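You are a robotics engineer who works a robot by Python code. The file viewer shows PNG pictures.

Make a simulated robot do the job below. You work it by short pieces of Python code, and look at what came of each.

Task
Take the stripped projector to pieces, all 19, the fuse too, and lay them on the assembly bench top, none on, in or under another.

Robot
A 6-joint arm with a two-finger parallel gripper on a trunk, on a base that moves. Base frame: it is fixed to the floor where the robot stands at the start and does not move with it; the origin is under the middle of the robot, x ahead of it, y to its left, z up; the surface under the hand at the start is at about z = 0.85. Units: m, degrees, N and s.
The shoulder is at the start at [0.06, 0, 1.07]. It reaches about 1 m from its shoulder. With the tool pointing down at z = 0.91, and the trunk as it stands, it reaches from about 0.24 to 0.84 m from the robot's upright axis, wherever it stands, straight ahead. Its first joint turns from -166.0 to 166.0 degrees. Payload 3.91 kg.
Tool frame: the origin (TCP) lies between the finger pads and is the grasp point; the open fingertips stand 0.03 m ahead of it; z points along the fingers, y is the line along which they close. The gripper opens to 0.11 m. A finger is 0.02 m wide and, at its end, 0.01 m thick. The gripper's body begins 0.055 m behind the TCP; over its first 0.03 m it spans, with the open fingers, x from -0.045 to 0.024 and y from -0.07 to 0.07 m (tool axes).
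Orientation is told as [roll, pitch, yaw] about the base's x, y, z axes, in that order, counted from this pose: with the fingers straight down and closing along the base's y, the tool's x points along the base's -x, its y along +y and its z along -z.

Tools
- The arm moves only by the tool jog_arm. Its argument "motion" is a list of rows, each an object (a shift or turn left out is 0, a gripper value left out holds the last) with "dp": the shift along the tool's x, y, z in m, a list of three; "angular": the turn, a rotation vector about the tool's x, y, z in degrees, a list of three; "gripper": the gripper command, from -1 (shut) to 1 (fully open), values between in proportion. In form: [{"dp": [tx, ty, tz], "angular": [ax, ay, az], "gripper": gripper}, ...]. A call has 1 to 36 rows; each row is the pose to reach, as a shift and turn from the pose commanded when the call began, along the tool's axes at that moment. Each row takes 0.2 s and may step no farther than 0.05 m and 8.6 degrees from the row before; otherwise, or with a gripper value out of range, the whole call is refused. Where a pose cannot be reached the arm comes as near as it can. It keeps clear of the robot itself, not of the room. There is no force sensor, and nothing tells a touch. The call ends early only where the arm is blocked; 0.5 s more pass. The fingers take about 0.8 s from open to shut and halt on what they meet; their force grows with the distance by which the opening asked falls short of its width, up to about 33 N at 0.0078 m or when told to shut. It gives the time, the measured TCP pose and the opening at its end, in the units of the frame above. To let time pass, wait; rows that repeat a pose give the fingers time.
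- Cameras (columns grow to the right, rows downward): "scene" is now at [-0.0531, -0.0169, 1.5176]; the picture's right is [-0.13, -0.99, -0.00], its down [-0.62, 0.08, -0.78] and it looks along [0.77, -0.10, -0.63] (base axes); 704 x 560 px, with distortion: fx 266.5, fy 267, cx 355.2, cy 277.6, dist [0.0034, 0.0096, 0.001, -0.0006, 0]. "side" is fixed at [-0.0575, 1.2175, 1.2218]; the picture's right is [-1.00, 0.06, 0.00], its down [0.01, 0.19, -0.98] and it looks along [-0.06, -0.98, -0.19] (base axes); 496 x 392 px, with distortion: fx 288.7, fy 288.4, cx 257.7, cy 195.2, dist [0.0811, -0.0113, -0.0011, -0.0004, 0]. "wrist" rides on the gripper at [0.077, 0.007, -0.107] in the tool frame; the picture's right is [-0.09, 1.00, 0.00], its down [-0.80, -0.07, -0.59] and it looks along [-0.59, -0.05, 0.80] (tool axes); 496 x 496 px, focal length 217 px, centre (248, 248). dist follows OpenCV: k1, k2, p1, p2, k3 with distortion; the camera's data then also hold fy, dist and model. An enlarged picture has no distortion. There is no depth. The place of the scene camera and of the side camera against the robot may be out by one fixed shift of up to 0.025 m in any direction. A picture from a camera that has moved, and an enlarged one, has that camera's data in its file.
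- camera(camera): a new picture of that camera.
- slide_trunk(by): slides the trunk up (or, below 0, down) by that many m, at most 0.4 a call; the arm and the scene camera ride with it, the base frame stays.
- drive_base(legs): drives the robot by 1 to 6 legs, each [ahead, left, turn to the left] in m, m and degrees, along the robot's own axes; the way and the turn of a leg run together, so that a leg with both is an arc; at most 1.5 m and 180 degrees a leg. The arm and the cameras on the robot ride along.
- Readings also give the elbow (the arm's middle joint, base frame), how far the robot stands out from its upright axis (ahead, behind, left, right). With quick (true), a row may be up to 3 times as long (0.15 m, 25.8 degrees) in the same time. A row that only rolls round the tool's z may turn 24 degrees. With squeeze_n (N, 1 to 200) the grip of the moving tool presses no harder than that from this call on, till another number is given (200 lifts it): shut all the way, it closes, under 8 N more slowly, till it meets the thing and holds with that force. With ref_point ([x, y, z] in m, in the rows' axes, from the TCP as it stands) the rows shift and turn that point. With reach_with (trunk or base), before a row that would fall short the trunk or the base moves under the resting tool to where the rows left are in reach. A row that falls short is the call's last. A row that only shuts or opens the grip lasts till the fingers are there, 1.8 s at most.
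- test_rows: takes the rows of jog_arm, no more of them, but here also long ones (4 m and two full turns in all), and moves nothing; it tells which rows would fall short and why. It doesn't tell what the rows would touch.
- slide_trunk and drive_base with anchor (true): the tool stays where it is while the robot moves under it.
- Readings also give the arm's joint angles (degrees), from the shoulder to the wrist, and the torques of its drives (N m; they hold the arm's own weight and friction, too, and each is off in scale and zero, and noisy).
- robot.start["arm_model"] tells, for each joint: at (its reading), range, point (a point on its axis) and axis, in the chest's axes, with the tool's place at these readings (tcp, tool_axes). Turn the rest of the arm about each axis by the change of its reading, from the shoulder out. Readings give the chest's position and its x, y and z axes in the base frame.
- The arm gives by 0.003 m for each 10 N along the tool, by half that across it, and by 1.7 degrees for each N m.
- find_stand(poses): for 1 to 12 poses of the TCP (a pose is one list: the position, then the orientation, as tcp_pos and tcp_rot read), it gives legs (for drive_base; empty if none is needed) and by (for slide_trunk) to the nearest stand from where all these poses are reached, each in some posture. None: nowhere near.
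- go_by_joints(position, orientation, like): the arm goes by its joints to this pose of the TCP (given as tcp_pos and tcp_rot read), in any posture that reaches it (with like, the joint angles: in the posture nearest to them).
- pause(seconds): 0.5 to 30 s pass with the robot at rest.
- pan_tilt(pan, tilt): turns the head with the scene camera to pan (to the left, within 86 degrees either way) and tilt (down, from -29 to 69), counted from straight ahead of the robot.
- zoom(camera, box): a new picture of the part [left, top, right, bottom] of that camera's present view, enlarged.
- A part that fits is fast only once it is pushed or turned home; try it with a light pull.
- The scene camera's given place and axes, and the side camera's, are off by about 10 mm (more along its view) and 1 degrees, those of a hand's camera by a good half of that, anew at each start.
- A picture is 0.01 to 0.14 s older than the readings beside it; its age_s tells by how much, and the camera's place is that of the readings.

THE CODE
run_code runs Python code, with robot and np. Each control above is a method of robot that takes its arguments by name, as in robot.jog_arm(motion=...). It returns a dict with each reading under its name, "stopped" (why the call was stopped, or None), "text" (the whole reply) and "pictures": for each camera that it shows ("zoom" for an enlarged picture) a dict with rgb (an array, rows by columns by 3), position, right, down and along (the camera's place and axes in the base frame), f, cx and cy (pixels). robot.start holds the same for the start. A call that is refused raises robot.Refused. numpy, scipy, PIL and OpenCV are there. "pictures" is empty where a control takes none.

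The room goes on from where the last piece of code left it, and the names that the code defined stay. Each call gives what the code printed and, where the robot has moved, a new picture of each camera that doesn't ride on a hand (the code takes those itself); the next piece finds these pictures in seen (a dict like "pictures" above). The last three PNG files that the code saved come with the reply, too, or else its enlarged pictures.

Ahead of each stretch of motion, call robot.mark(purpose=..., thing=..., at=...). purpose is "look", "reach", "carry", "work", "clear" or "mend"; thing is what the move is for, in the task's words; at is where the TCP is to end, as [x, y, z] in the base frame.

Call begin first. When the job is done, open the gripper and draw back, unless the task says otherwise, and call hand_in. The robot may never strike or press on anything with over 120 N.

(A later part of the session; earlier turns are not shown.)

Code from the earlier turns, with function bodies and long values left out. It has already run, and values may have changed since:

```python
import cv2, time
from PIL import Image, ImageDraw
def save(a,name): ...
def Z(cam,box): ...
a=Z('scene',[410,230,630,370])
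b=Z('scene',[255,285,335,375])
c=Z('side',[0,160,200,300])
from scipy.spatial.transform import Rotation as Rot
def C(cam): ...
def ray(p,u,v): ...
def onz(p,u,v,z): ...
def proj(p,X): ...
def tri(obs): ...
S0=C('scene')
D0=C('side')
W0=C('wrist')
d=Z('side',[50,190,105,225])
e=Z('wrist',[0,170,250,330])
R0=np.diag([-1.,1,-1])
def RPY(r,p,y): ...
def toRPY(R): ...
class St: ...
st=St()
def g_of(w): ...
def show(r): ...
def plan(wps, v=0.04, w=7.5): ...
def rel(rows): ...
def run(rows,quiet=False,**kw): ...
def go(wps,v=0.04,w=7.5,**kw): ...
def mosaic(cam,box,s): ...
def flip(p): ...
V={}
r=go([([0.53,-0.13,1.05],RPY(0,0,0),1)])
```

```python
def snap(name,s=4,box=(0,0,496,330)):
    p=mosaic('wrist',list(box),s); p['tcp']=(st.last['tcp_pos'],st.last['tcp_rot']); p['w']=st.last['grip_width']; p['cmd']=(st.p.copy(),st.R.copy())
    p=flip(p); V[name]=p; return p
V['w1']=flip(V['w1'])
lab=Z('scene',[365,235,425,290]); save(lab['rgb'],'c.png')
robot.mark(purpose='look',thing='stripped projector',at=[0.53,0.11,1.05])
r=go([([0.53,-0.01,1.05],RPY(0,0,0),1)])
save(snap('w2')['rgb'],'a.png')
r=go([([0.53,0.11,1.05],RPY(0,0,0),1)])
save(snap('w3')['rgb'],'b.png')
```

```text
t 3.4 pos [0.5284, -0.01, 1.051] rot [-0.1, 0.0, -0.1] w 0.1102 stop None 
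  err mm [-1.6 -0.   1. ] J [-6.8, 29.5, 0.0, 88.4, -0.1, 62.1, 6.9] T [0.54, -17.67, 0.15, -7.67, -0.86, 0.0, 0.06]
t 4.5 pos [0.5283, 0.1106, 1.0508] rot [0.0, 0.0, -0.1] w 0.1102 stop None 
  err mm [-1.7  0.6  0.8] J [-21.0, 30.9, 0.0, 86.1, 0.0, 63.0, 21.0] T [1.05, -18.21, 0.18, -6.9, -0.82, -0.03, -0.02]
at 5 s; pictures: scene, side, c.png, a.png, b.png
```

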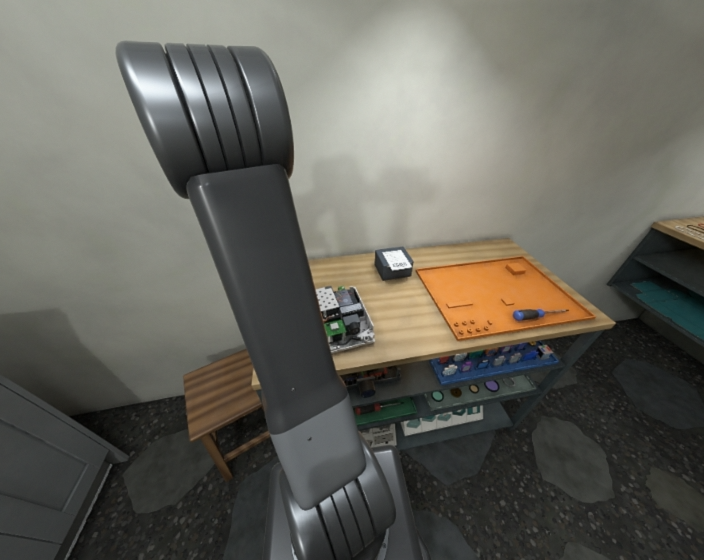

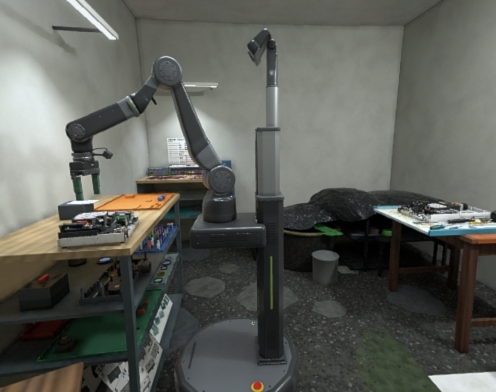

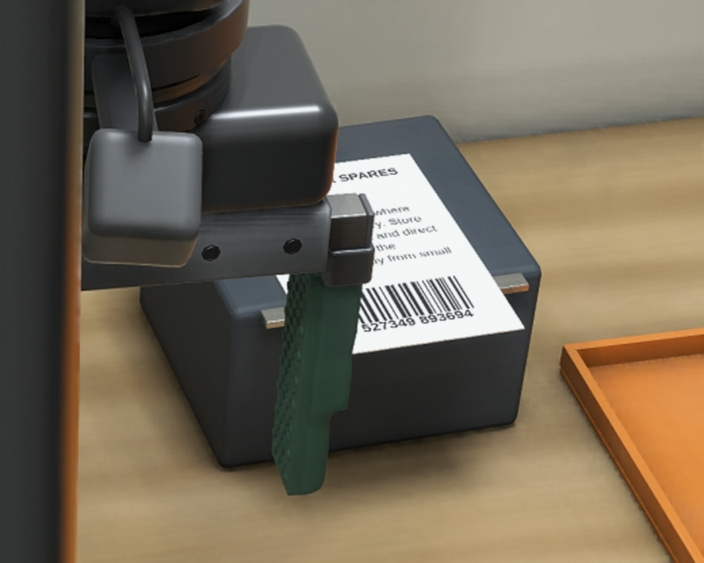

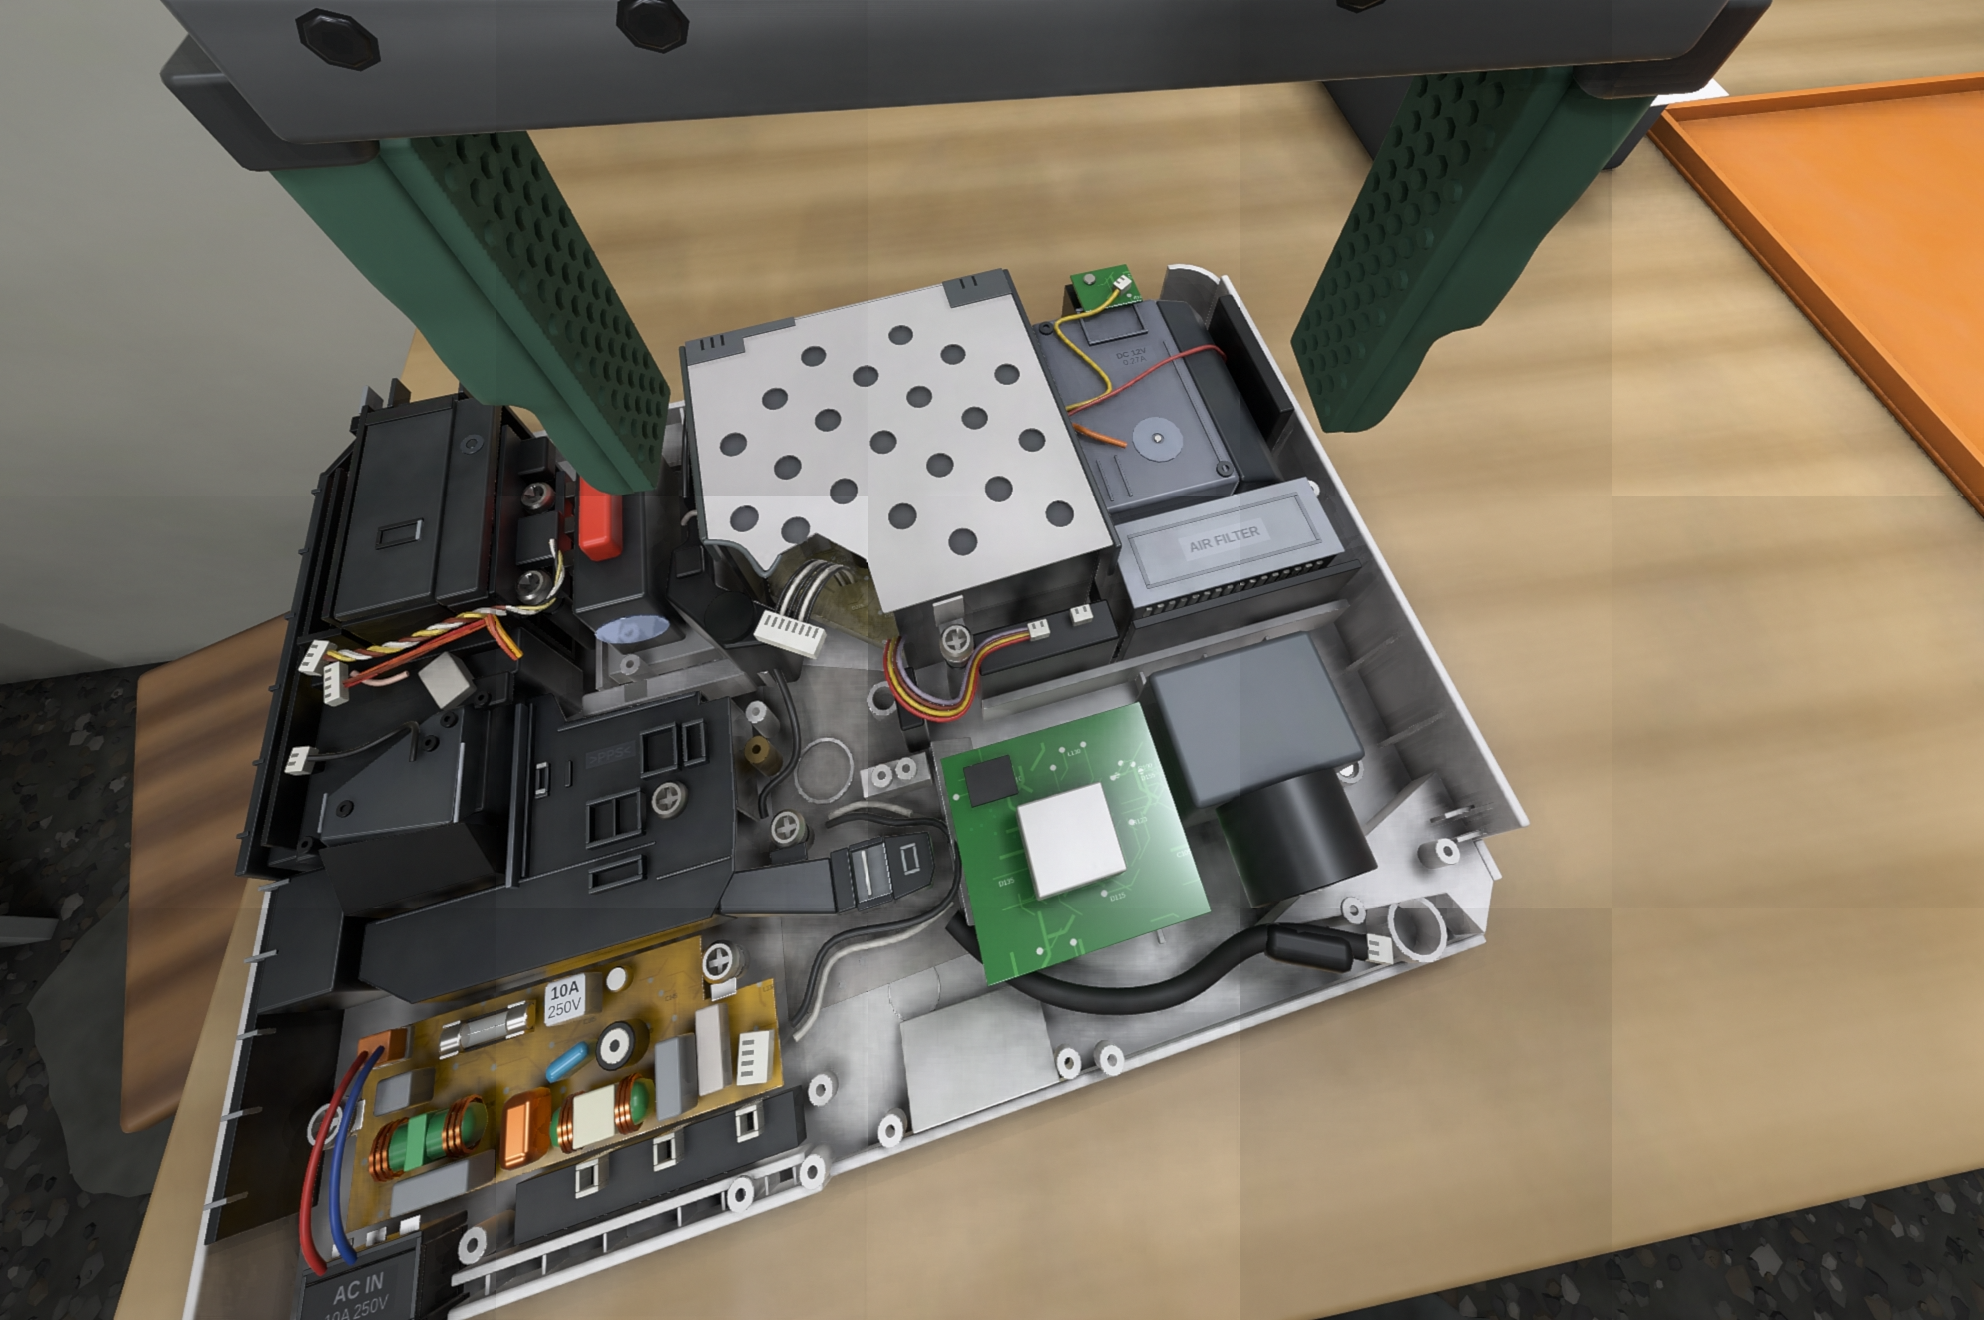

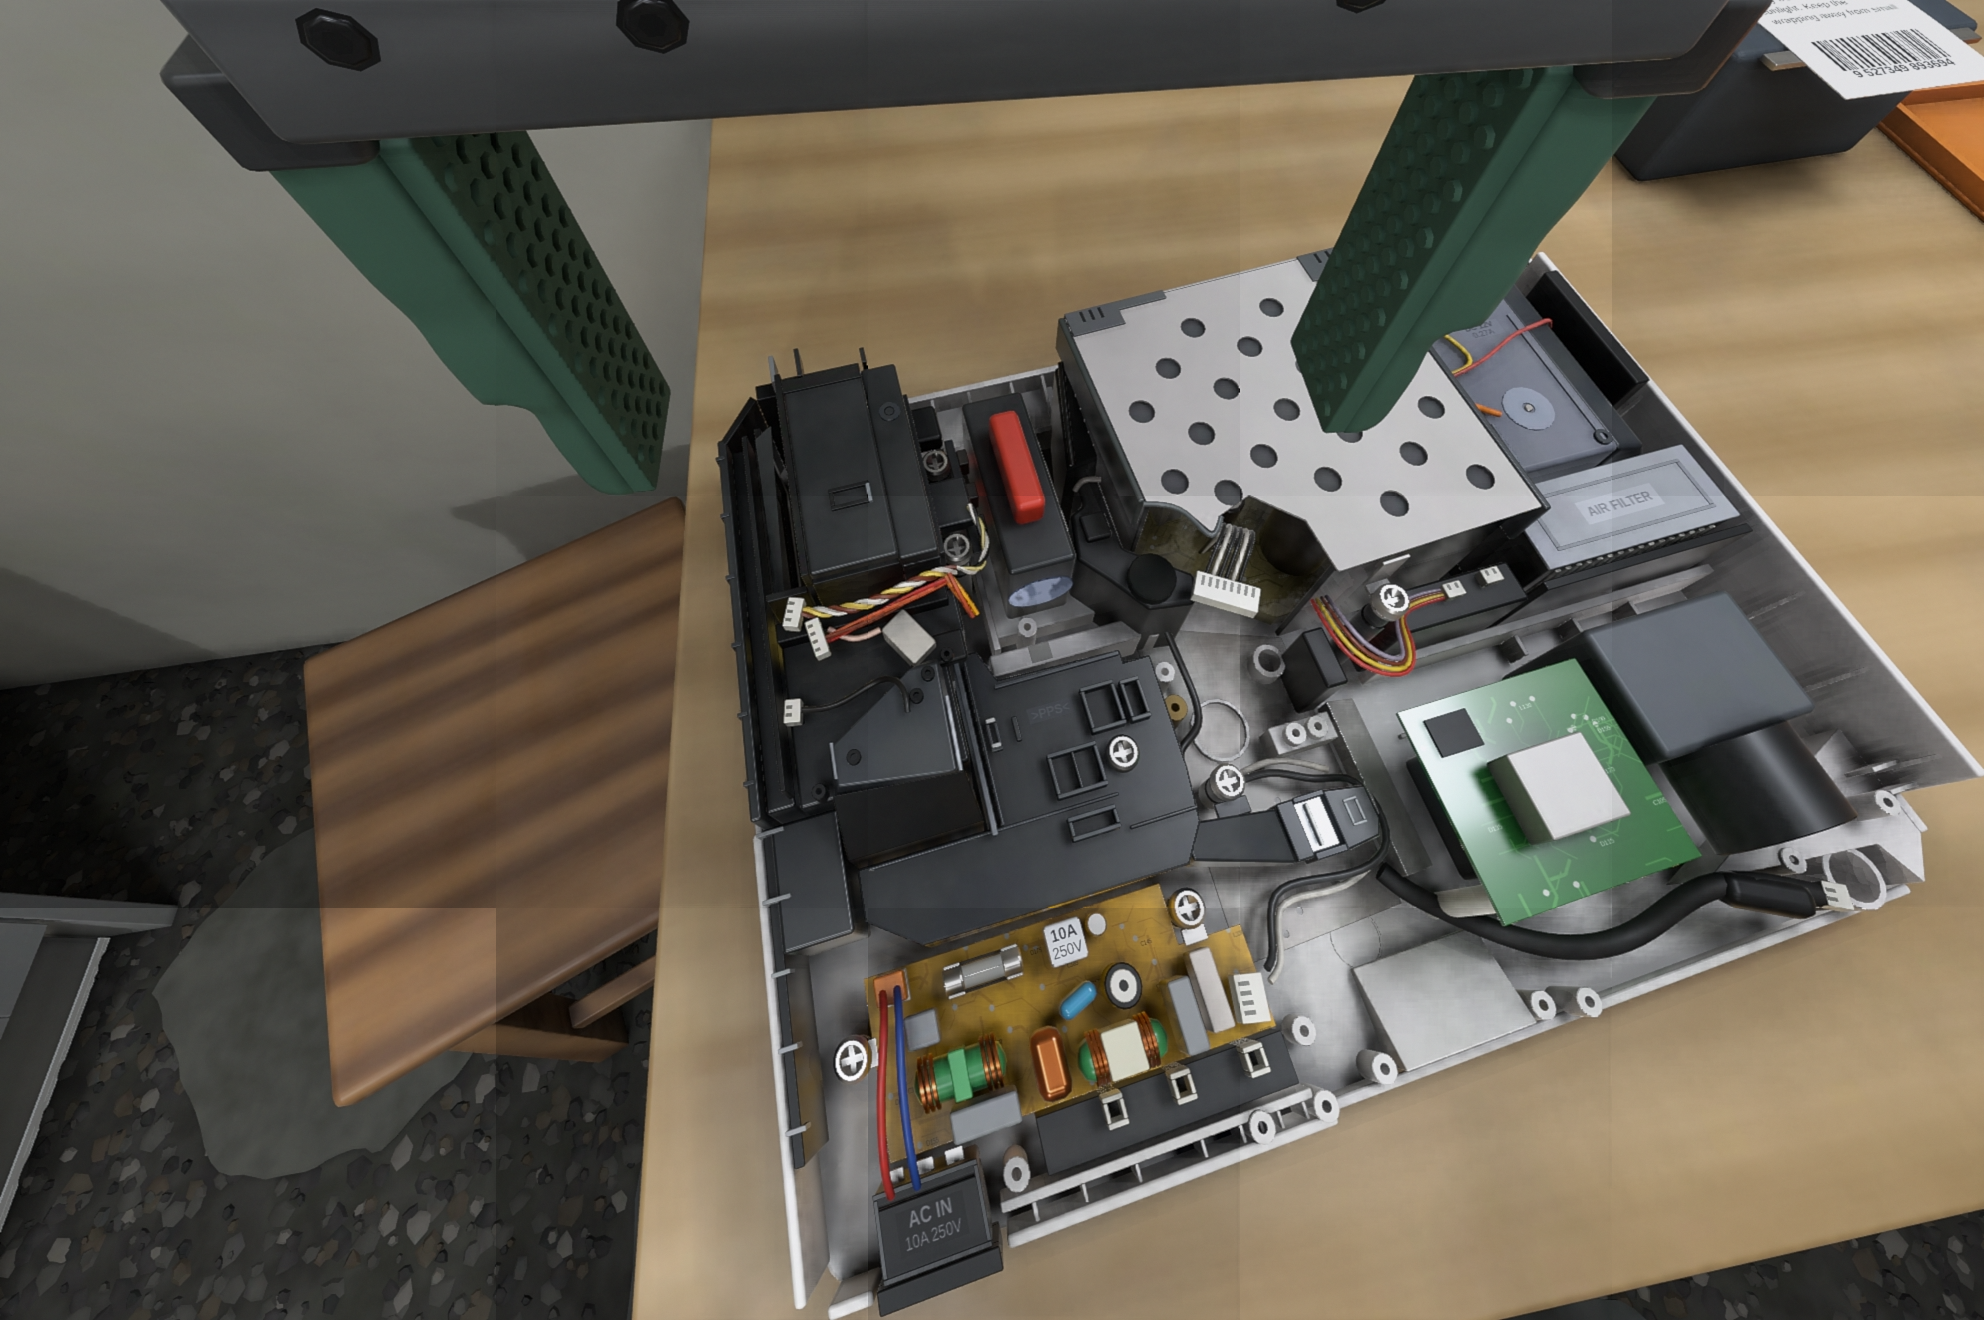

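```python
def crop(p,box,s=1.0):
    l,t,r,b=[int(x) for x in box]; q=dict(p); im=p['rgb'][max(t,0):b,max(l,0):r]; l=max(l,0);t=max(t,0)
    if s!=1: im=cv2.resize(im,None,fx=s,fy=s,interpolation=cv2.INTER_CUBIC)
    q.update(rgb=im,f=p['f']*s,cx=(p['cx']-l+0.5)*s-0.5,cy=(p['cy']-t+0.5)*s-0.5); return q
scr_px={'fanA':[(118,531),(537,494),(934,463)],'fanB':[(85,626),(533,586),(956,546)],'cover':[(188,849),(668,798),(1122,751)],'duct':[(320,877),(788,828),(1226,779)],
'psu':[(495,685),(955,640),(1392,598)],'mainsR':[(222,1017),(718,961),(1187,906)],'mainsL':[None,(328,1124),(852,1059)]}
names=['w1','w2','w3']
for k,v in scr_px.items():
    print(k,tri([(V[n],*uv) for n,uv in zip(names,v) if uv]))
lab=Z('scene',[368,238,420,285]); save(lab['rgb'],'c.png')
ims=[]
for n,idx in (('w1',0),('w3',2)):
    row=[]
    for k,v in scr_px.items():
        uv=v[idx] or scr_px['mainsR'][idx]
        row.append(crop(V[n],[uv[0]-50 if uv[0]>50 else 0,uv[1]-50,uv[0]+60,uv[1]+60],2.5)['rgb'])
    ims.append(np.hstack(row))
save(np.vstack(ims),'a.png')
save(cv2.resize(Z('scene',[505,295,580,335])['rgb'],None,fx=2,fy=2,interpolation=cv2.INTER_CUBIC),'b.png')
```

```text
fanA (array([0.5759, 0.1236, 0.9153]), [0.0006, 0.001, 0.0014])
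fanB (array([0.5476, 0.1185, 0.9154]), [0.0007, 0.0015, 0.002])
cover (array([0.4923, 0.0778, 0.9007]), [0.0006, 0.0009, 0.0015])
duct (array([0.4843, 0.0486, 0.8904]), [0.0005, 0.0013, 0.0017])
psu (array([ 0.5203, -0.    ,  0.9203]), [0.0007, 0.0012, 0.0018])
mainsR (array([0.4569, 0.0651, 0.8857]), [0.0004, 0.001, 0.0014])
mainsL (array([0.4342, 0.1523, 0.8843]), [0.0009, 0.0009])
at 5 s; pictures: c.png, a.png, b.png
```

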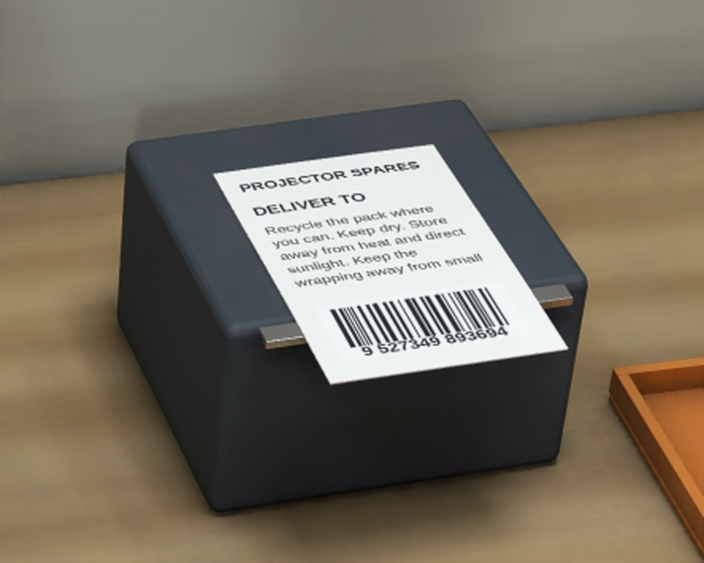

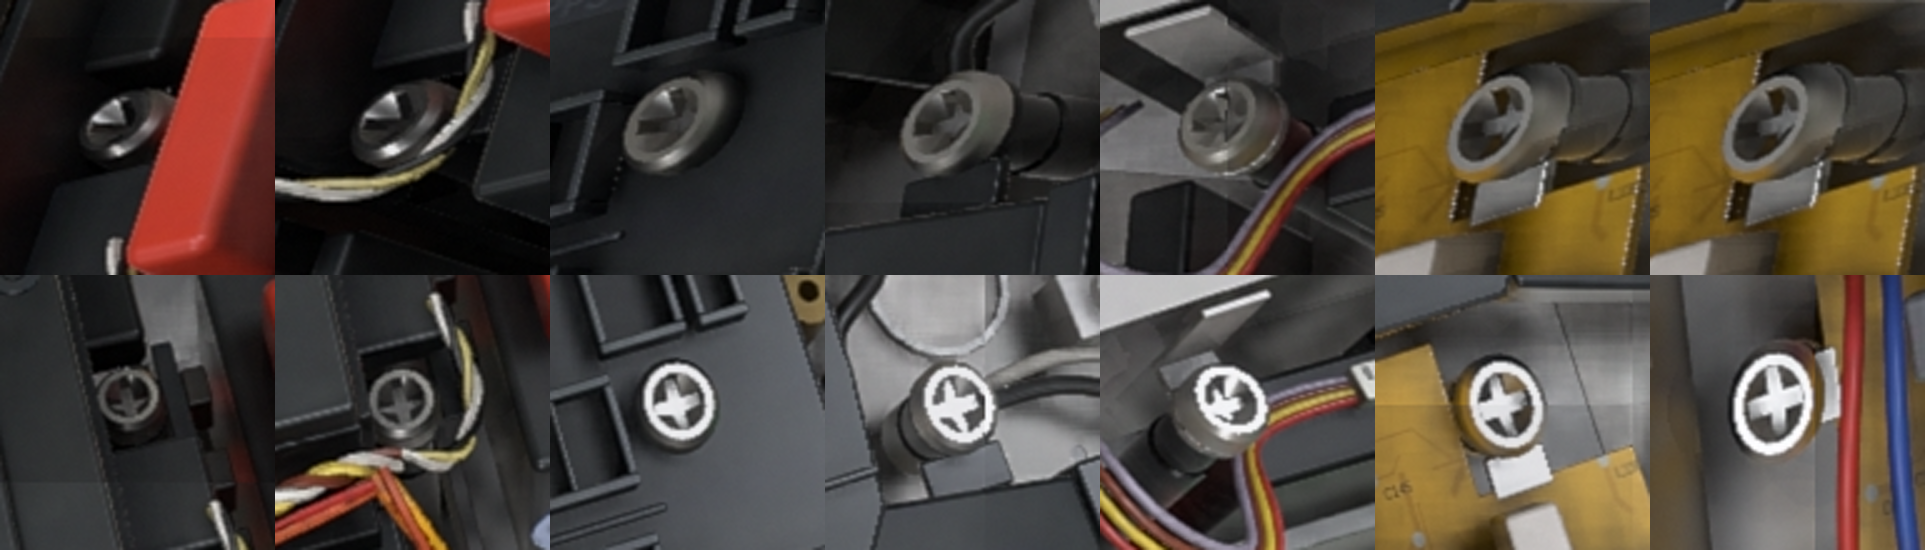

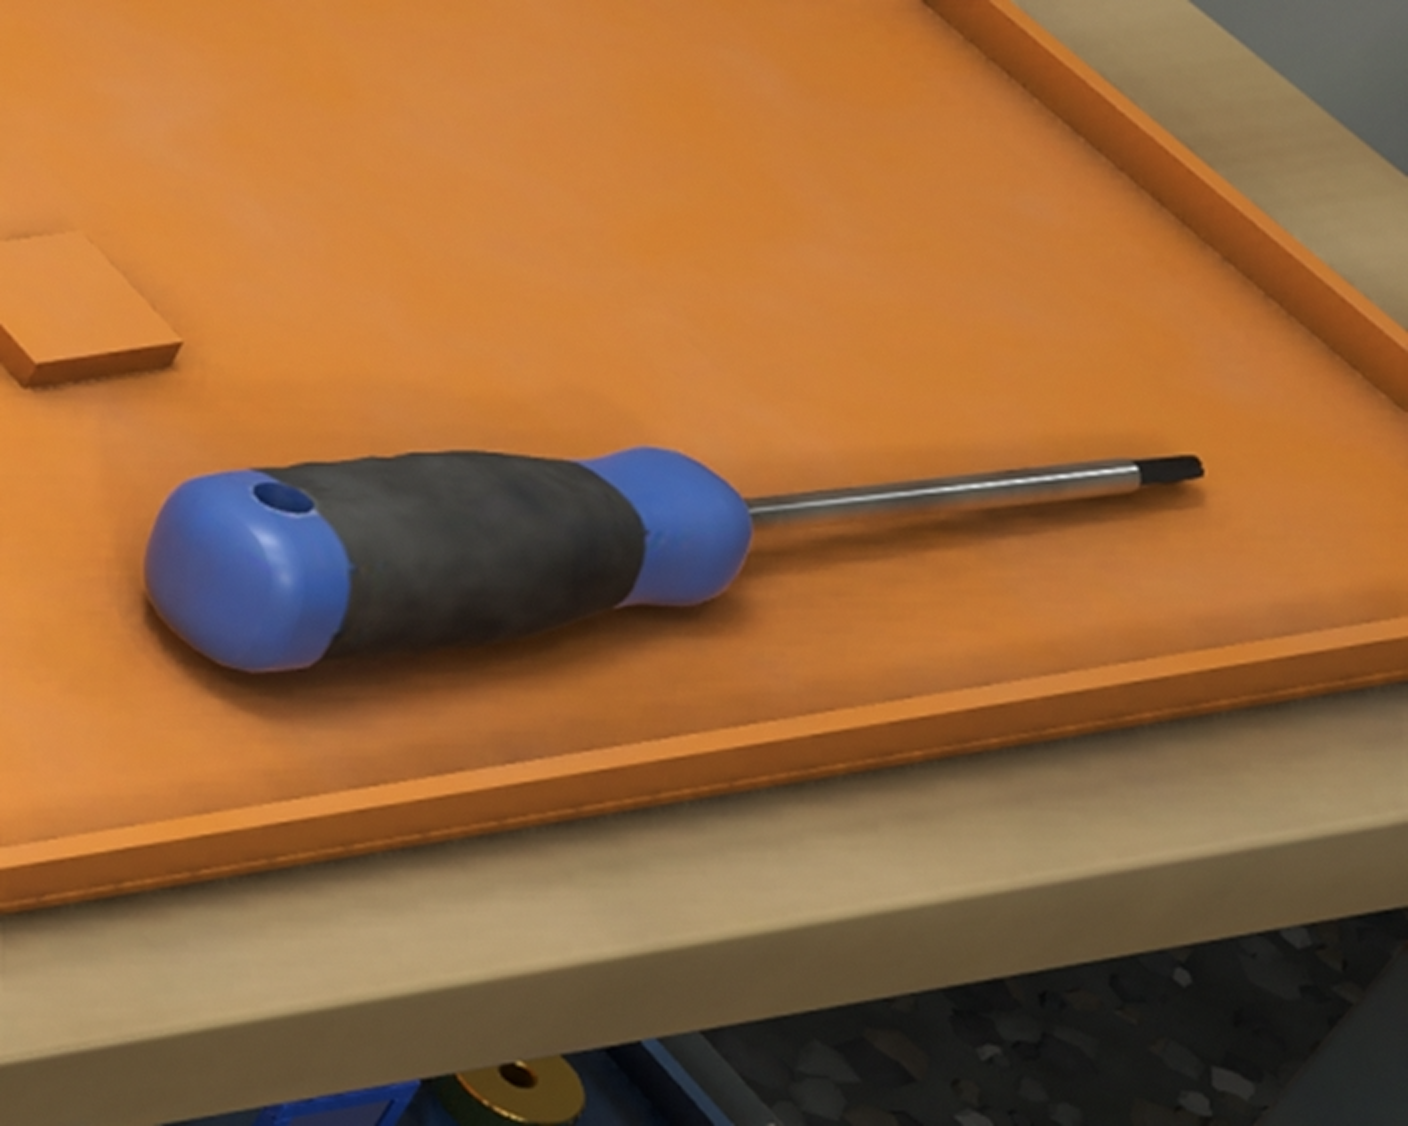

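```python
from scipy.optimize import least_squares
def Rc(p): return np.stack([p['right'],p['down'],p['along']],1).astype(float)
def orth(M):
    u,_,vt=np.linalg.svd(M); return u@vt
# nominal hand-eye from the pictures
for n in names:
    p=V[n]; Rt=RPY(*p['tcp'][1]); print(Rt.T@(p['position']-np.array(p['tcp'][0]))); print(Rt.T@Rc(p))
def warp_plane(p,z,x0,x1,y0,y1,res):
    # top view: picture up=+x, left=+y
    xs=np.arange(x1,x0,-res); ys=np.arange(y1,y0,-res)
    X,Y=np.meshgrid(xs,ys,indexing='ij'); P=np.stack([X.ravel(),Y.ravel(),np.full(X.size,z)],1)
    uv=proj(p,P).astype(np.float32)
    return cv2.remap(p['rgb'],uv[:,0].reshape(X.shape),uv[:,1].reshape(X.shape),cv2.INTER_LINEAR)
def match(pa,pb,z=0.89,box=(0.33,0.75,-0.3,0.25),res=0.0003,thr=0.005,ratio=0.75):
    sift=cv2.SIFT_create(8000,contrastThreshold=0.02); out=[]
    ks=[]
    for p in (pa,pb):
        im=cv2.cvtColor(warp_plane(p,z,*box,res),cv2.COLOR_RGB2GRAY)
        im=cv2.createCLAHE(2.0,(8,8)).apply(im)
        k,d=sift.detectAndCompute(im,None)
        P=np.array([[box[1]-q.pt[1]*res,box[3]-q.pt[0]*res,z] for q in k]); ks.append((proj(p,P),d))
    ms=cv2.BFMatcher().knnMatch(ks[0][1],ks[1][1],k=2)
    for m,n in ms:
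        if m.distance<ratio*n.distance:
            ua,ub=ks[0][0][m.queryIdx],ks[1][0][m.trainIdx]
            X,e=tri([(pa,*ua),(pb,*ub)])
            if e[0]<thr and 0.83<X[2]<0.95: out.append((ua,ub,X))
    return out
M={}
for a_,b_ in (('w1','w2'),('w2','w3'),('w1','w3')):
    M[a_,b_]=match(V[a_],V[b_]); print(a_,b_,len(M[a_,b_]))
```

```text
[ 0.0774  0.0072 -0.1065]
[[ 0.0864  0.8023 -0.5906]
 [-0.9963  0.0698 -0.0509]
 [ 0.0004  0.5927  0.8054]]
[ 0.0802  0.0071 -0.1044]
[[ 0.0886  0.801  -0.5921]
 [-0.9961  0.0715 -0.0521]
 [ 0.0006  0.5944  0.8043]]
[ 0.0779  0.0068 -0.1074]
[[ 0.0865  0.8027 -0.5901]
 [-0.9963  0.069  -0.052 ]
 [-0.0009  0.5923  0.8057]]
w1 w2 188
w2 w3 196
w1 w3 113
at 5 s; pictures: none, as the robot has not moved
```

```python
for i in range(3):
    r=robot.camera(camera='wrist'); p=r['pictures']['wrist']
    print(r.get('time_s'),r.get('tcp_pos'),r.get('tcp_rot'),p['position'],p['along'],p['right'],r.get('chest position'),r.get('robot x, y, heading'))
print(r['text'])
for n in names: print(V[n]['position'],V[n]['along'],V[n]['tcp'])
print(st.last['text'])
```

```text
None None None [0.4504 0.1175 1.1582] [ 0.59   -0.053  -0.8057] [ 0.0882  0.9961 -0.0009] None None
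None None None [0.4504 0.1175 1.1582] [ 0.59   -0.053  -0.8057] [ 0.0882  0.9961 -0.0009] None None
None None None [0.4504 0.1175 1.1582] [ 0.59   -0.053  -0.8057] [ 0.0882  0.9961 -0.0009] None None
taken
[ 0.4499 -0.1237  1.1562] [ 0.5905 -0.0505 -0.8055] ([0.5273, -0.1308, 1.0497], [0.1, 0.0, -0.1])
[ 0.4482 -0.0026  1.1554] [ 0.592  -0.0545 -0.8042] ([0.5284, -0.01, 1.051], [-0.1, 0.0, -0.1])
[0.4504 0.1175 1.1582] [ 0.59   -0.053  -0.8057] ([0.5283, 0.1106, 1.0508], [0.0, 0.0, -0.1])
time_s: 4.5
tcp_pos: [0.5283, 0.1106, 1.0508]
tcp_rot: [0.0, 0.0, -0.1]
grip_width: 0.1102
joint angles: [-21.0, 30.9, 0.0, 86.1, 0.0, 63.0, 21.0]
joint torques: [1.05, -18.21, 0.18, -6.9, -0.82, -0.03, -0.02]
elbow: [0.2293, 0.063, 1.4636]
joints allow a turn about the tool's z of: [150.0, -190.0]
trunk travel left (down, up): [-0.485, 0.055]
robot x, y, heading: [-0.0004, -0.0017, -0.1]
stands out: [0.575, 0.28, 0.28, 0.28]
chest position: [0.0011, -0.0001, 1.0691]
chest axes: [[1.0, -0.0001, -0.001], [0.0001, 1.0, -0.0004], [0.001, 0.0004, 1.0]]
head pan, tilt: [-7.6, 38.7]
at 5 s; pictures: none, as the robot has not moved
```

```python
HE_t=np.array([0.077,0.007,-0.107])
HE_R=orth(np.mean([RPY(*V[n]['tcp'][1]).T@Rc(V[n]) for n in names],0))   # flipped-picture axes in the tool frame
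print(HE_R)
def toolcam(p,t=None,R=None):
    q=dict(p); t=HE_t if t is None else t; R=HE_R if R is None else R
    q.update(position=t,right=R[:,0],down=R[:,1],along=R[:,2]); return q
q=toolcam(V['w3'])
for uv in [(669,390),(655,490),(1291,343),(1324,432),(1368,431),(610,492)]:
    print(uv,onz(q,*uv,0.03))
save(np.hstack([crop(V['w3'],[460,330,700,510],4)['rgb'],crop(V['w3'],[1270,280,1510,460],4)['rgb']]),'a.png')
```

```text
[[ 0.0871  0.802  -0.5909]
 [-0.9962  0.0701 -0.0516]
 [ 0.      0.5931  0.8051]]
(669, 390) [-0.0143  0.0592  0.03  ]
(655, 490) [0.0061 0.0589 0.03  ]
(1291, 343) [-0.0147 -0.0593  0.03  ]
(1324, 432) [ 0.0051 -0.0594  0.03  ]
(1368, 431) [ 0.0055 -0.0674  0.03  ]
(610, 492) [0.0058 0.0665 0.03  ]
at 5 s; pictures: a.png
```

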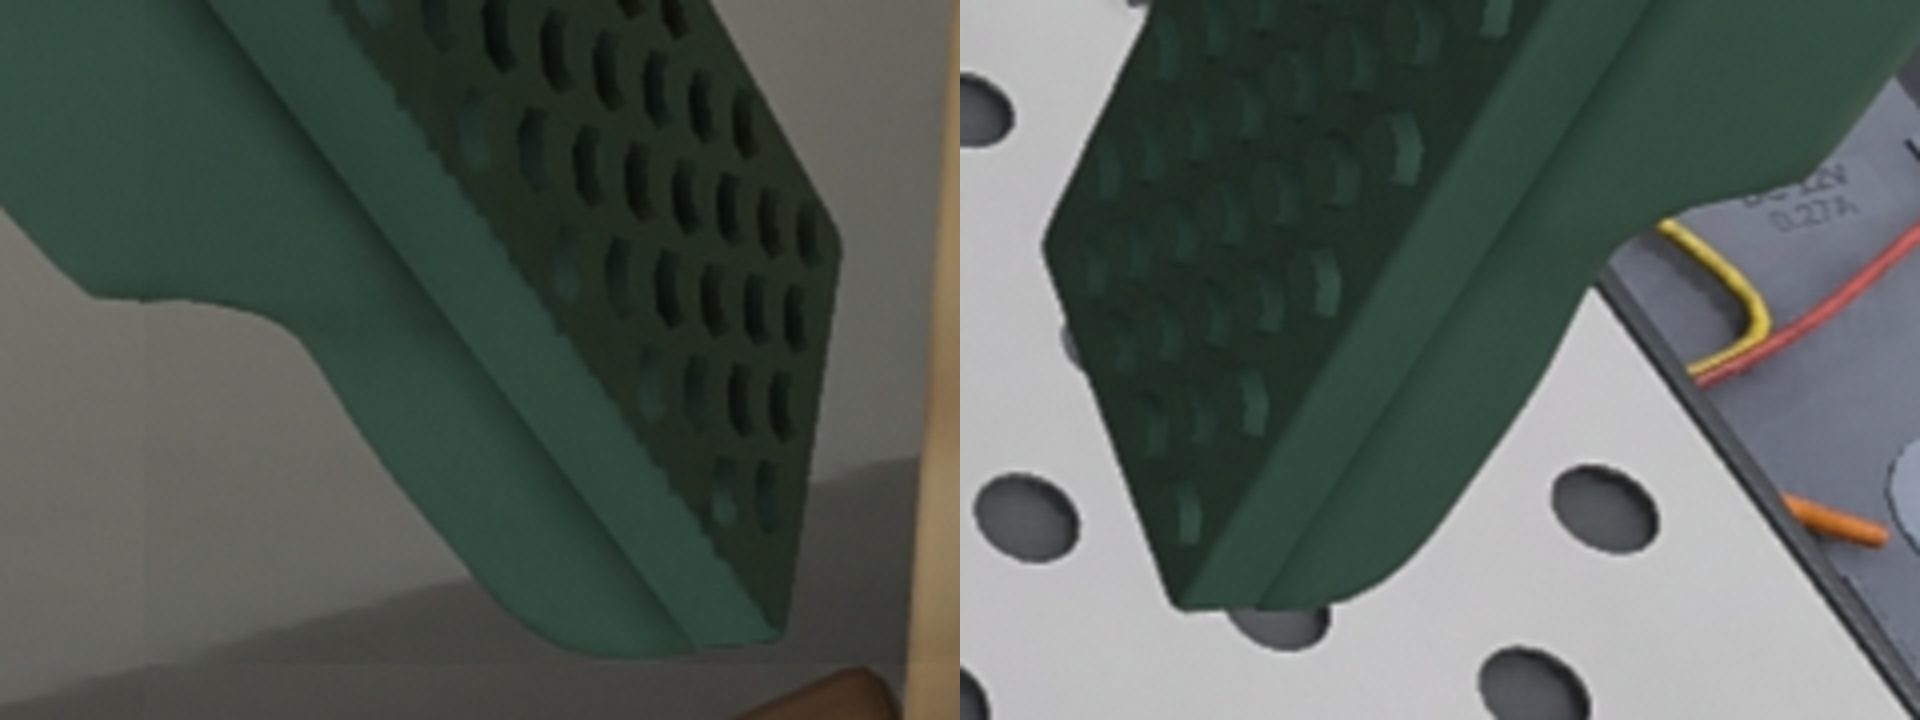

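```python
from scipy.sparse import lil_matrix
# finger observations: (view, side(+1/-1), corner(far=-1/near=+1), u, v)
FO=[('w3',1,-1,669.5,390),('w3',1,1,655.5,490.5),('w3',-1,-1,1290.5,342),('w3',-1,1,1324,432.5)]
HE0_t=HE_t.copy(); HE0_R=HE_R.copy()
def toolpose_prior(p):
    # mean of the two independent readings
    Rr=RPY(*p['tcp'][1]); pr=np.array(p['tcp'][0])
    Rcam=orth(p.get('Rc0',Rc(p))); Rt=Rcam@HE0_R.T; pt=np.array(p.get('pos0',p['position']))-Rt@HE0_t
    return (pr+pt)/2, orth(Rr+Rt)
for n in names:
    V[n]['pos0']=np.array(V[n]['position']); V[n]['Rc0']=Rc(V[n])
V['w1']['w']=0.1102
def raysn(p,uv):
    return np.stack([(uv[:,0]-p['cx'])/p['f'],(uv[:,1]-p['cy'])/p['f'],np.ones(len(uv))],1)
def BA(views,pairs,sp=0.0007,sr=0.09,verbose=True):
    global HE_t,HE_R
    pri={n:toolpose_prior(V[n]) for n in views}
    data=[(a_,b_,raysn(V[a_],np.array([m[0] for m in M[a_,b_]])),raysn(V[b_],np.array([m[1] for m in M[a_,b_]]))) for a_,b_ in pairs if len(M[a_,b_])>5]
    def unpack(x):
        t=HE0_t+x[:3]; R=Rot.from_rotvec(x[3:6]).as_matrix()@HE0_R
        cams={};tools={}
        for i,n in enumerate(views):
            d=x[8+6*i:14+6*i]; P=pri[n][0]+d[:3]; Q=Rot.from_rotvec(d[3:]).as_matrix()@pri[n][1]
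            cams[n]=(P+Q@t,Q@R); tools[n]=(P,Q)
        return t,R,cams,tools
    def res(x):
        t,R,cams,_=unpack(x); out=[]
        for a_,b_,ra,rb in data:
            da=ra@cams[a_][1].T; db=rb@cams[b_][1].T; da/=np.linalg.norm(da,axis=1)[:,None]; db/=np.linalg.norm(db,axis=1)[:,None]
            B=cams[b_][0]-cams[a_][0]; B/=np.linalg.norm(B)
            na=np.cross(B,da); nb=np.cross(B,db)
            e=np.sum(na*db,1)/np.sqrt(np.sum(na*na,1)+np.sum(nb*nb,1))/0.0007
            out.append(np.sign(e)*np.sqrt(np.log1p(e*e))*0.7)
        for n,s,c,u,v in FO:
            p=V[n]; X=np.array([c*x[7]+c*0.0095,s*(p['w']/2+x[6]),0.03]); Xc=R.T@(X-t)
            out.append((Xc[:2]/Xc[2]-raysn(p,np.array([[u,v]]))[0,:2])/0.0015)
        out.append(x[:3]/0.006); out.append(x[3:6]/np.radians(0.6)); out.append(x[6:8]/0.0007)
        d=x[8:].reshape(-1,6); out.append((d[:,:3]/sp).ravel()); out.append((d[:,3:]/np.radians(sr)).ravel())
        return np.concatenate(out)
    s=least_squares(res,np.zeros(8+6*len(views)),x_scale=0.001)
    t,R,cams,tools=unpack(s.x); HE_t,HE_R=t,R
    cov=np.linalg.inv(s.jac.T@s.jac); sd=np.sqrt(np.diag(cov))
    if verbose:
        print('HE t',t,'sd',sd[:3],'rot',np.degrees(s.x[3:6]),'sd',np.degrees(sd[3:6]),'pad',s.x[6:8],'cost',s.cost,len(s.fun))
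        for i,n in enumerate(views): print(n,np.round(s.x[8+6*i:11+6*i]*1000,1),np.round(np.degrees(s.x[11+6*i:14+6*i]),2),'tool',tools[n][0],toRPY(tools[n][1]).round(2))
    for n in views:
        V[n].update(position=cams[n][0],right=cams[n][1][:,0],down=cams[n][1][:,1],along=cams[n][1][:,2],tool=tools[n])
BA(names,list(M))
for k,v in scr_px.items():
    print(k,tri([(V[n],*uv) for n,uv in zip(names,v) if uv]))
```

```text
HE t [ 0.076   0.0066 -0.0986] sd [0.0015 0.0007 0.0017] rot [-0.2243  0.1145  0.3095] sd [0.1995 0.5452 0.1413] pad [ 0.0003 -0.    ] cost 126.37743511952274 531
w1 [-0.1 -0.  -0. ] [ 0.01  0.   -0.01] tool [ 0.5269 -0.1307  1.0494] [ 0.12  0.02 -0.09]
w2 [ 0.4 -0.   0.3] [-0.04  0.02  0.02] tool [ 0.5273 -0.01    1.0501] [-0.12 -0.02 -0.12]
w3 [-0.3  0.  -0.3] [ 0.04 -0.03 -0.02] tool [0.5275 0.1105 1.0507] [ 0.01  0.01 -0.1 ]
fanA (array([0.5779, 0.1237, 0.9073]), [0.0004, 0.0006, 0.0003])
fanB (array([0.5496, 0.1188, 0.9074]), [0.0005, 0.0005, 0.0006])
cover (array([0.494 , 0.0785, 0.8924]), [0.0005, 0.0003, 0.0003])
duct (array([0.4859, 0.0494, 0.8817]), [0.0005, 0.0006, 0.0006])
psu (array([0.5218, 0.0003, 0.9114]), [0.0005, 0.0001, 0.0003])
mainsR (array([0.4585, 0.0661, 0.8772]), [0.0003, 0.0002, 0.0003])
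mainsL (array([0.4362, 0.1532, 0.8773]), [0.0001, 0.0001])
at 5 s; pictures: none, as the robot has not moved
```

```python
import matplotlib
print(matplotlib.__version__)
```

```text
Traceback (most recent call last):
  File "code12", line 1, in <module>
    import matplotlib
ModuleNotFoundError: No module named 'matplotlib'
at 5 s; pictures: none, as the robot has not moved
```

```python
def fingermask(p):
    # pixels covered by the hand
    H,W=p['rgb'].shape[:2]; m=np.ones((H,W),np.uint8); q=toolcam(p); w=p['w']/2
    for s in (1,-1):
        for (z0,z1,t) in ((0.01,0.031,0.011),(-0.06,0.012,0.019)):
            P=np.array([[x,s*y,z] for x in (-0.0115,0.0115) for y in (w-0.001,w+t) for z in (z0,z1)])
            cv2.fillConvexPoly(m,cv2.convexHull(proj(q,P).astype(np.int32)),0)
    P=np.array([[x,y,z] for x in (-0.045,0.024) for y in (-0.08,0.08) for z in (-0.053,-0.07)])
    cv2.fillConvexPoly(m,cv2.convexHull(proj(q,P).astype(np.int32)),0)
    return m
def sgm(Cv,P1,P2):
    tot=np.zeros_like(Cv)
    for ax in (0,1):
        A=Cv if ax==0 else np.ascontiguousarray(Cv.transpose(1,0,2)); T=np.zeros_like(A)
        for rng in (range(A.shape[0]),range(A.shape[0]-1,-1,-1)):
            L=None
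            for i in rng:
                if L is None: L=A[i].copy()
                else:
                    mn=L.min(1,keepdims=True); c=np.minimum(L,mn+P2)
                    c[:,1:]=np.minimum(c[:,1:],L[:,:-1]+P1); c[:,:-1]=np.minimum(c[:,:-1],L[:,1:]+P1)
                    L=A[i]+c-mn
                T[i]+=L
        tot+=T if ax==0 else T.transpose(1,0,2)
    return tot
def sweep(ref,others,box,zs,res=0.0005,z0=0.89,win=7):
    x0,x1,y0,y1=box
    xs=np.arange(x1,x0,-res); ys=np.arange(y1,y0,-res); X,Y=np.meshgrid(xs,ys,indexing='ij')
    P0=np.stack([X,Y,np.full(X.shape,z0)],-1); o=ref['position']; D=(P0-o)/(z0-o[2])
    def prep(p):
        g=cv2.cvtColor(p['rgb'],cv2.COLOR_RGB2GRAY).astype(np.float32); return np.log(cv2.GaussianBlur(g,(0,0),0.8)+15),fingermask(p)
    def samp(p,g,P):
        c=((P-p['position'])@Rc(p)).astype(np.float32); u=(p['cx']+p['f']*c[...,0]/c[...,2]).astype(np.float32); v=(p['cy']+p['f']*c[...,1]/c[...,2]).astype(np.float32)
        return cv2.remap(g[0],u,v,cv2.INTER_LINEAR),cv2.remap(g[1],u,v,cv2.INTER_NEAREST)
    bl=lambda a: cv2.blur(a,(win,win))
    A,mA=samp(ref,prep(ref),P0); mu=bl(A); va=np.maximum(bl(A*A)-mu*mu,0)
    gs=[prep(p) for p in others]; Cv=np.zeros(X.shape+(len(zs),),np.float32)
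    for k,z in enumerate(zs):
        P=o+D*(z-o[2]); cs=[]
        for p,g in zip(others,gs):
            B,mB=samp(p,g,P); mb=bl(B); vb=np.maximum(bl(B*B)-mb*mb,0)
            c=1-(bl(A*B)-mu*mb)/np.sqrt((va+4e-4)*(vb+4e-4)); c=np.minimum(c,1.1)+0.15*np.minimum(np.abs(mu-mb),1); c[mB==0]=1.0; cs.append(c)
        cs=np.sort(np.stack(cs),0); Cv[...,k]=0.65*cs[0]+0.35*cs[min(1,len(cs)-1)]
    T=sgm(Cv,0.15,1.6); k=T.argmin(2); c=np.take_along_axis(Cv,k[...,None],2)[...,0]
    Zm=np.array(zs)[k]; P=o+D*(Zm-o[2])[...,None]
    return dict(P=P,cost=c,ok=mA>0,rgb=warp_plane(ref,z0,*box,res))
t0=time.time(); zs=np.arange(0.845,0.945,0.001)
SW={}
SW['w2']=sweep(V['w2'],[V['w1'],V['w3']],(0.37,0.69,-0.2,0.2),zs)
print(time.time()-t0)
def zcol(Zm,lo=0.845,hi=0.945): return cv2.applyColorMap(np.clip((Zm-lo)/(hi-lo)*255,0,255).astype(np.uint8),cv2.COLORMAP_TURBO)[...,::-1]
s=SW['w2']; save(np.hstack([s['rgb'],zcol(s['P'][...,2])]),'a.png')
```

```text
27.329923391342163
at 5 s; pictures: a.png
```

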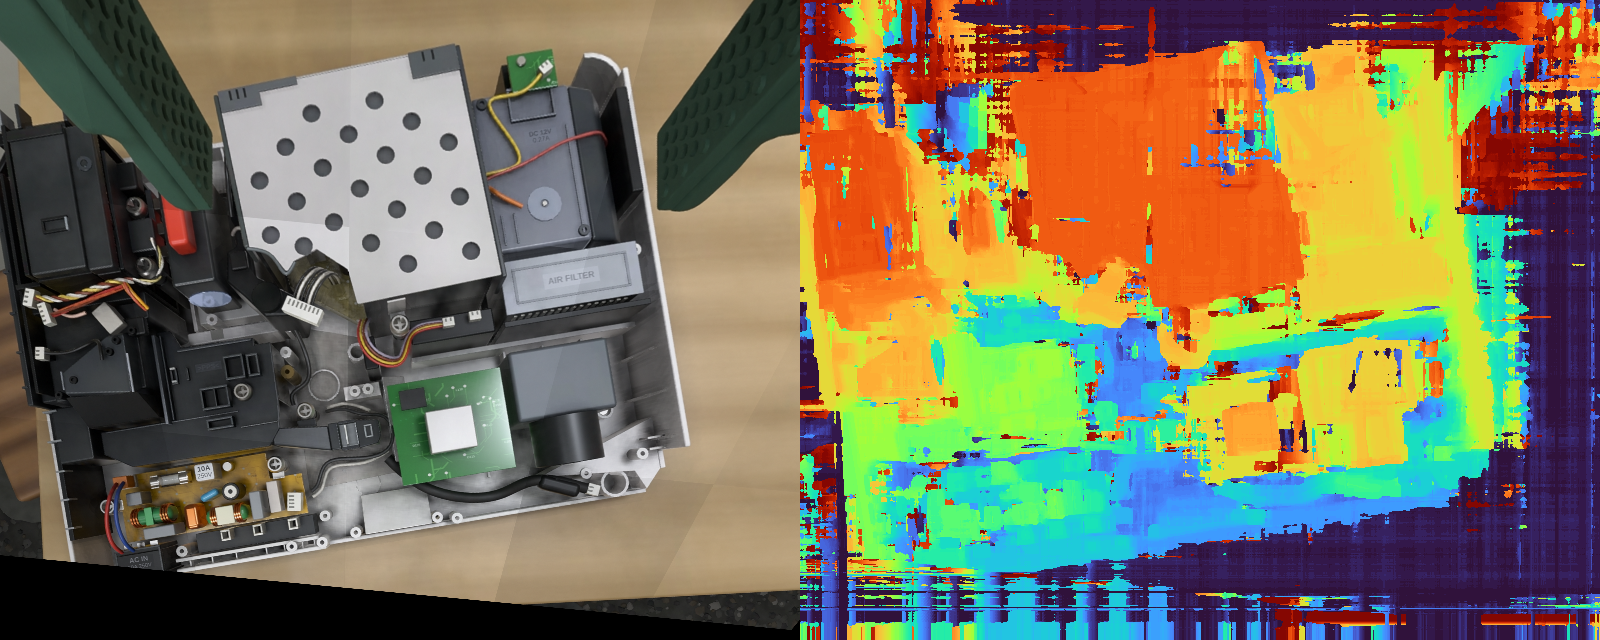

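```python
def planez(pa,pb,box,zs,res=0.0005):
    out=[]
    for z in zs:
        im=[cv2.cvtColor(warp_plane(p,z,*box,res),cv2.COLOR_RGB2GRAY).astype(np.float32) for p in (pa,pb)]
        im=[cv2.GaussianBlur(i,(0,0),1.5)-cv2.GaussianBlur(i,(0,0),10) for i in im]
        out.append(np.corrcoef(im[0].ravel(),im[1].ravel())[0,1])
    k=int(np.argmax(out)); return zs[k],out[k]
zz=np.arange(0.83,0.865,0.0005)
print(planez(V['w1'],V['w2'],(0.40,0.55,-0.26,-0.18),zz),planez(V['w2'],V['w3'],(0.68,0.76,-0.05,0.05),zz),planez(V['w1'],V['w2'],(0.39,0.42,-0.15,-0.02),zz))
def T3(a=None,b=None,c=None,label=''):
    X,e=tri([(V[n],*uv) for n,uv in zip(names,(a,b,c)) if uv]); print(label,X,e); return X
h1=T3((290,556),(744,518),(1174,481),'hole'); h2=T3((615,551),(1059,513),(1480,476),'hole')
h3=T3((416,385),(900,335),(1271,307),'hole?')
b1=T3((183,1263),(740,1195),(1261,1127),'boss'); b2=T3((604,1120),(1112,1059),(1589,1002),'boss'); b3=T3((981,902),(1446,851),(1887,801),'boss')
g1=T3((435,1047),(988,983),(1505,925),'gb'); g2=T3((689,968),(1211,911),(1701,855),'gb'); g3=T3((679,748),(1140,702),(1576,659),'gb'); g4=T3((457,805),(941,758),(1398,713),'gb')
print(np.degrees(np.arctan2(*(g1-g2)[:2])),np.degrees(np.arctan2(*(g4-g3)[:2])),np.degrees(np.arctan2(*(g4-g1)[[1,0]])),np.degrees(np.arctan2(*(g3-g2)[[1,0]])))
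SW['w1']=sweep(V['w1'],[V['w2'],V['w3']],(0.40,0.69,-0.2,0.08),zs)
SW['w3']=sweep(V['w3'],[V['w2'],V['w1']],(0.37,0.66,-0.08,0.22),zs)
save(np.vstack([np.hstack([s['rgb'][:575,:555],zcol(s['P'][...,2])[:575,:555]]) for s in (SW['w1'],SW['w3'])]),'a.png')
```

```text
(np.float64(0.8454999999999983), np.float64(0.6268830434849751)) (np.float64(0.8649999999999961), np.float64(0.20446971318491727)) (np.float64(0.8354999999999994), np.float64(0.6663619384469908))
hole [0.5564 0.0559 0.9248] [0.0001, 0.0002, 0.0001]
hole [ 0.5495 -0.0308  0.9249] [0.0001, 0.0001, 0.0001]
hole? [0.5956 0.0174 0.9485] [0.0049, 0.0082, 0.0051]
boss [0.4149 0.0581 0.8748] [0.0002, 0.0004, 0.0002]
boss [ 0.43   -0.0297  0.8746] [0.0002, 0.0003, 0.0002]
boss [ 0.4636 -0.1214  0.8886] [0.0001, 0.0, 0.0002]
gb [ 0.4477 -0.0014  0.9044] [0.0001, 0.0003, 0.0003]
gb [ 0.4565 -0.0547  0.9041] [0.0001, 0.0001, 0.0001]
gb [ 0.5032 -0.0471  0.9042] [0.0002, 0.0002, 0.0001]
gb [0.4948 0.0063 0.9044] [0.0003, 0.0002, 0.0004]
-9.312624708012434 -8.962616790838366 9.276710656947404 9.214935731175085
at 5 s; pictures: a.png
```

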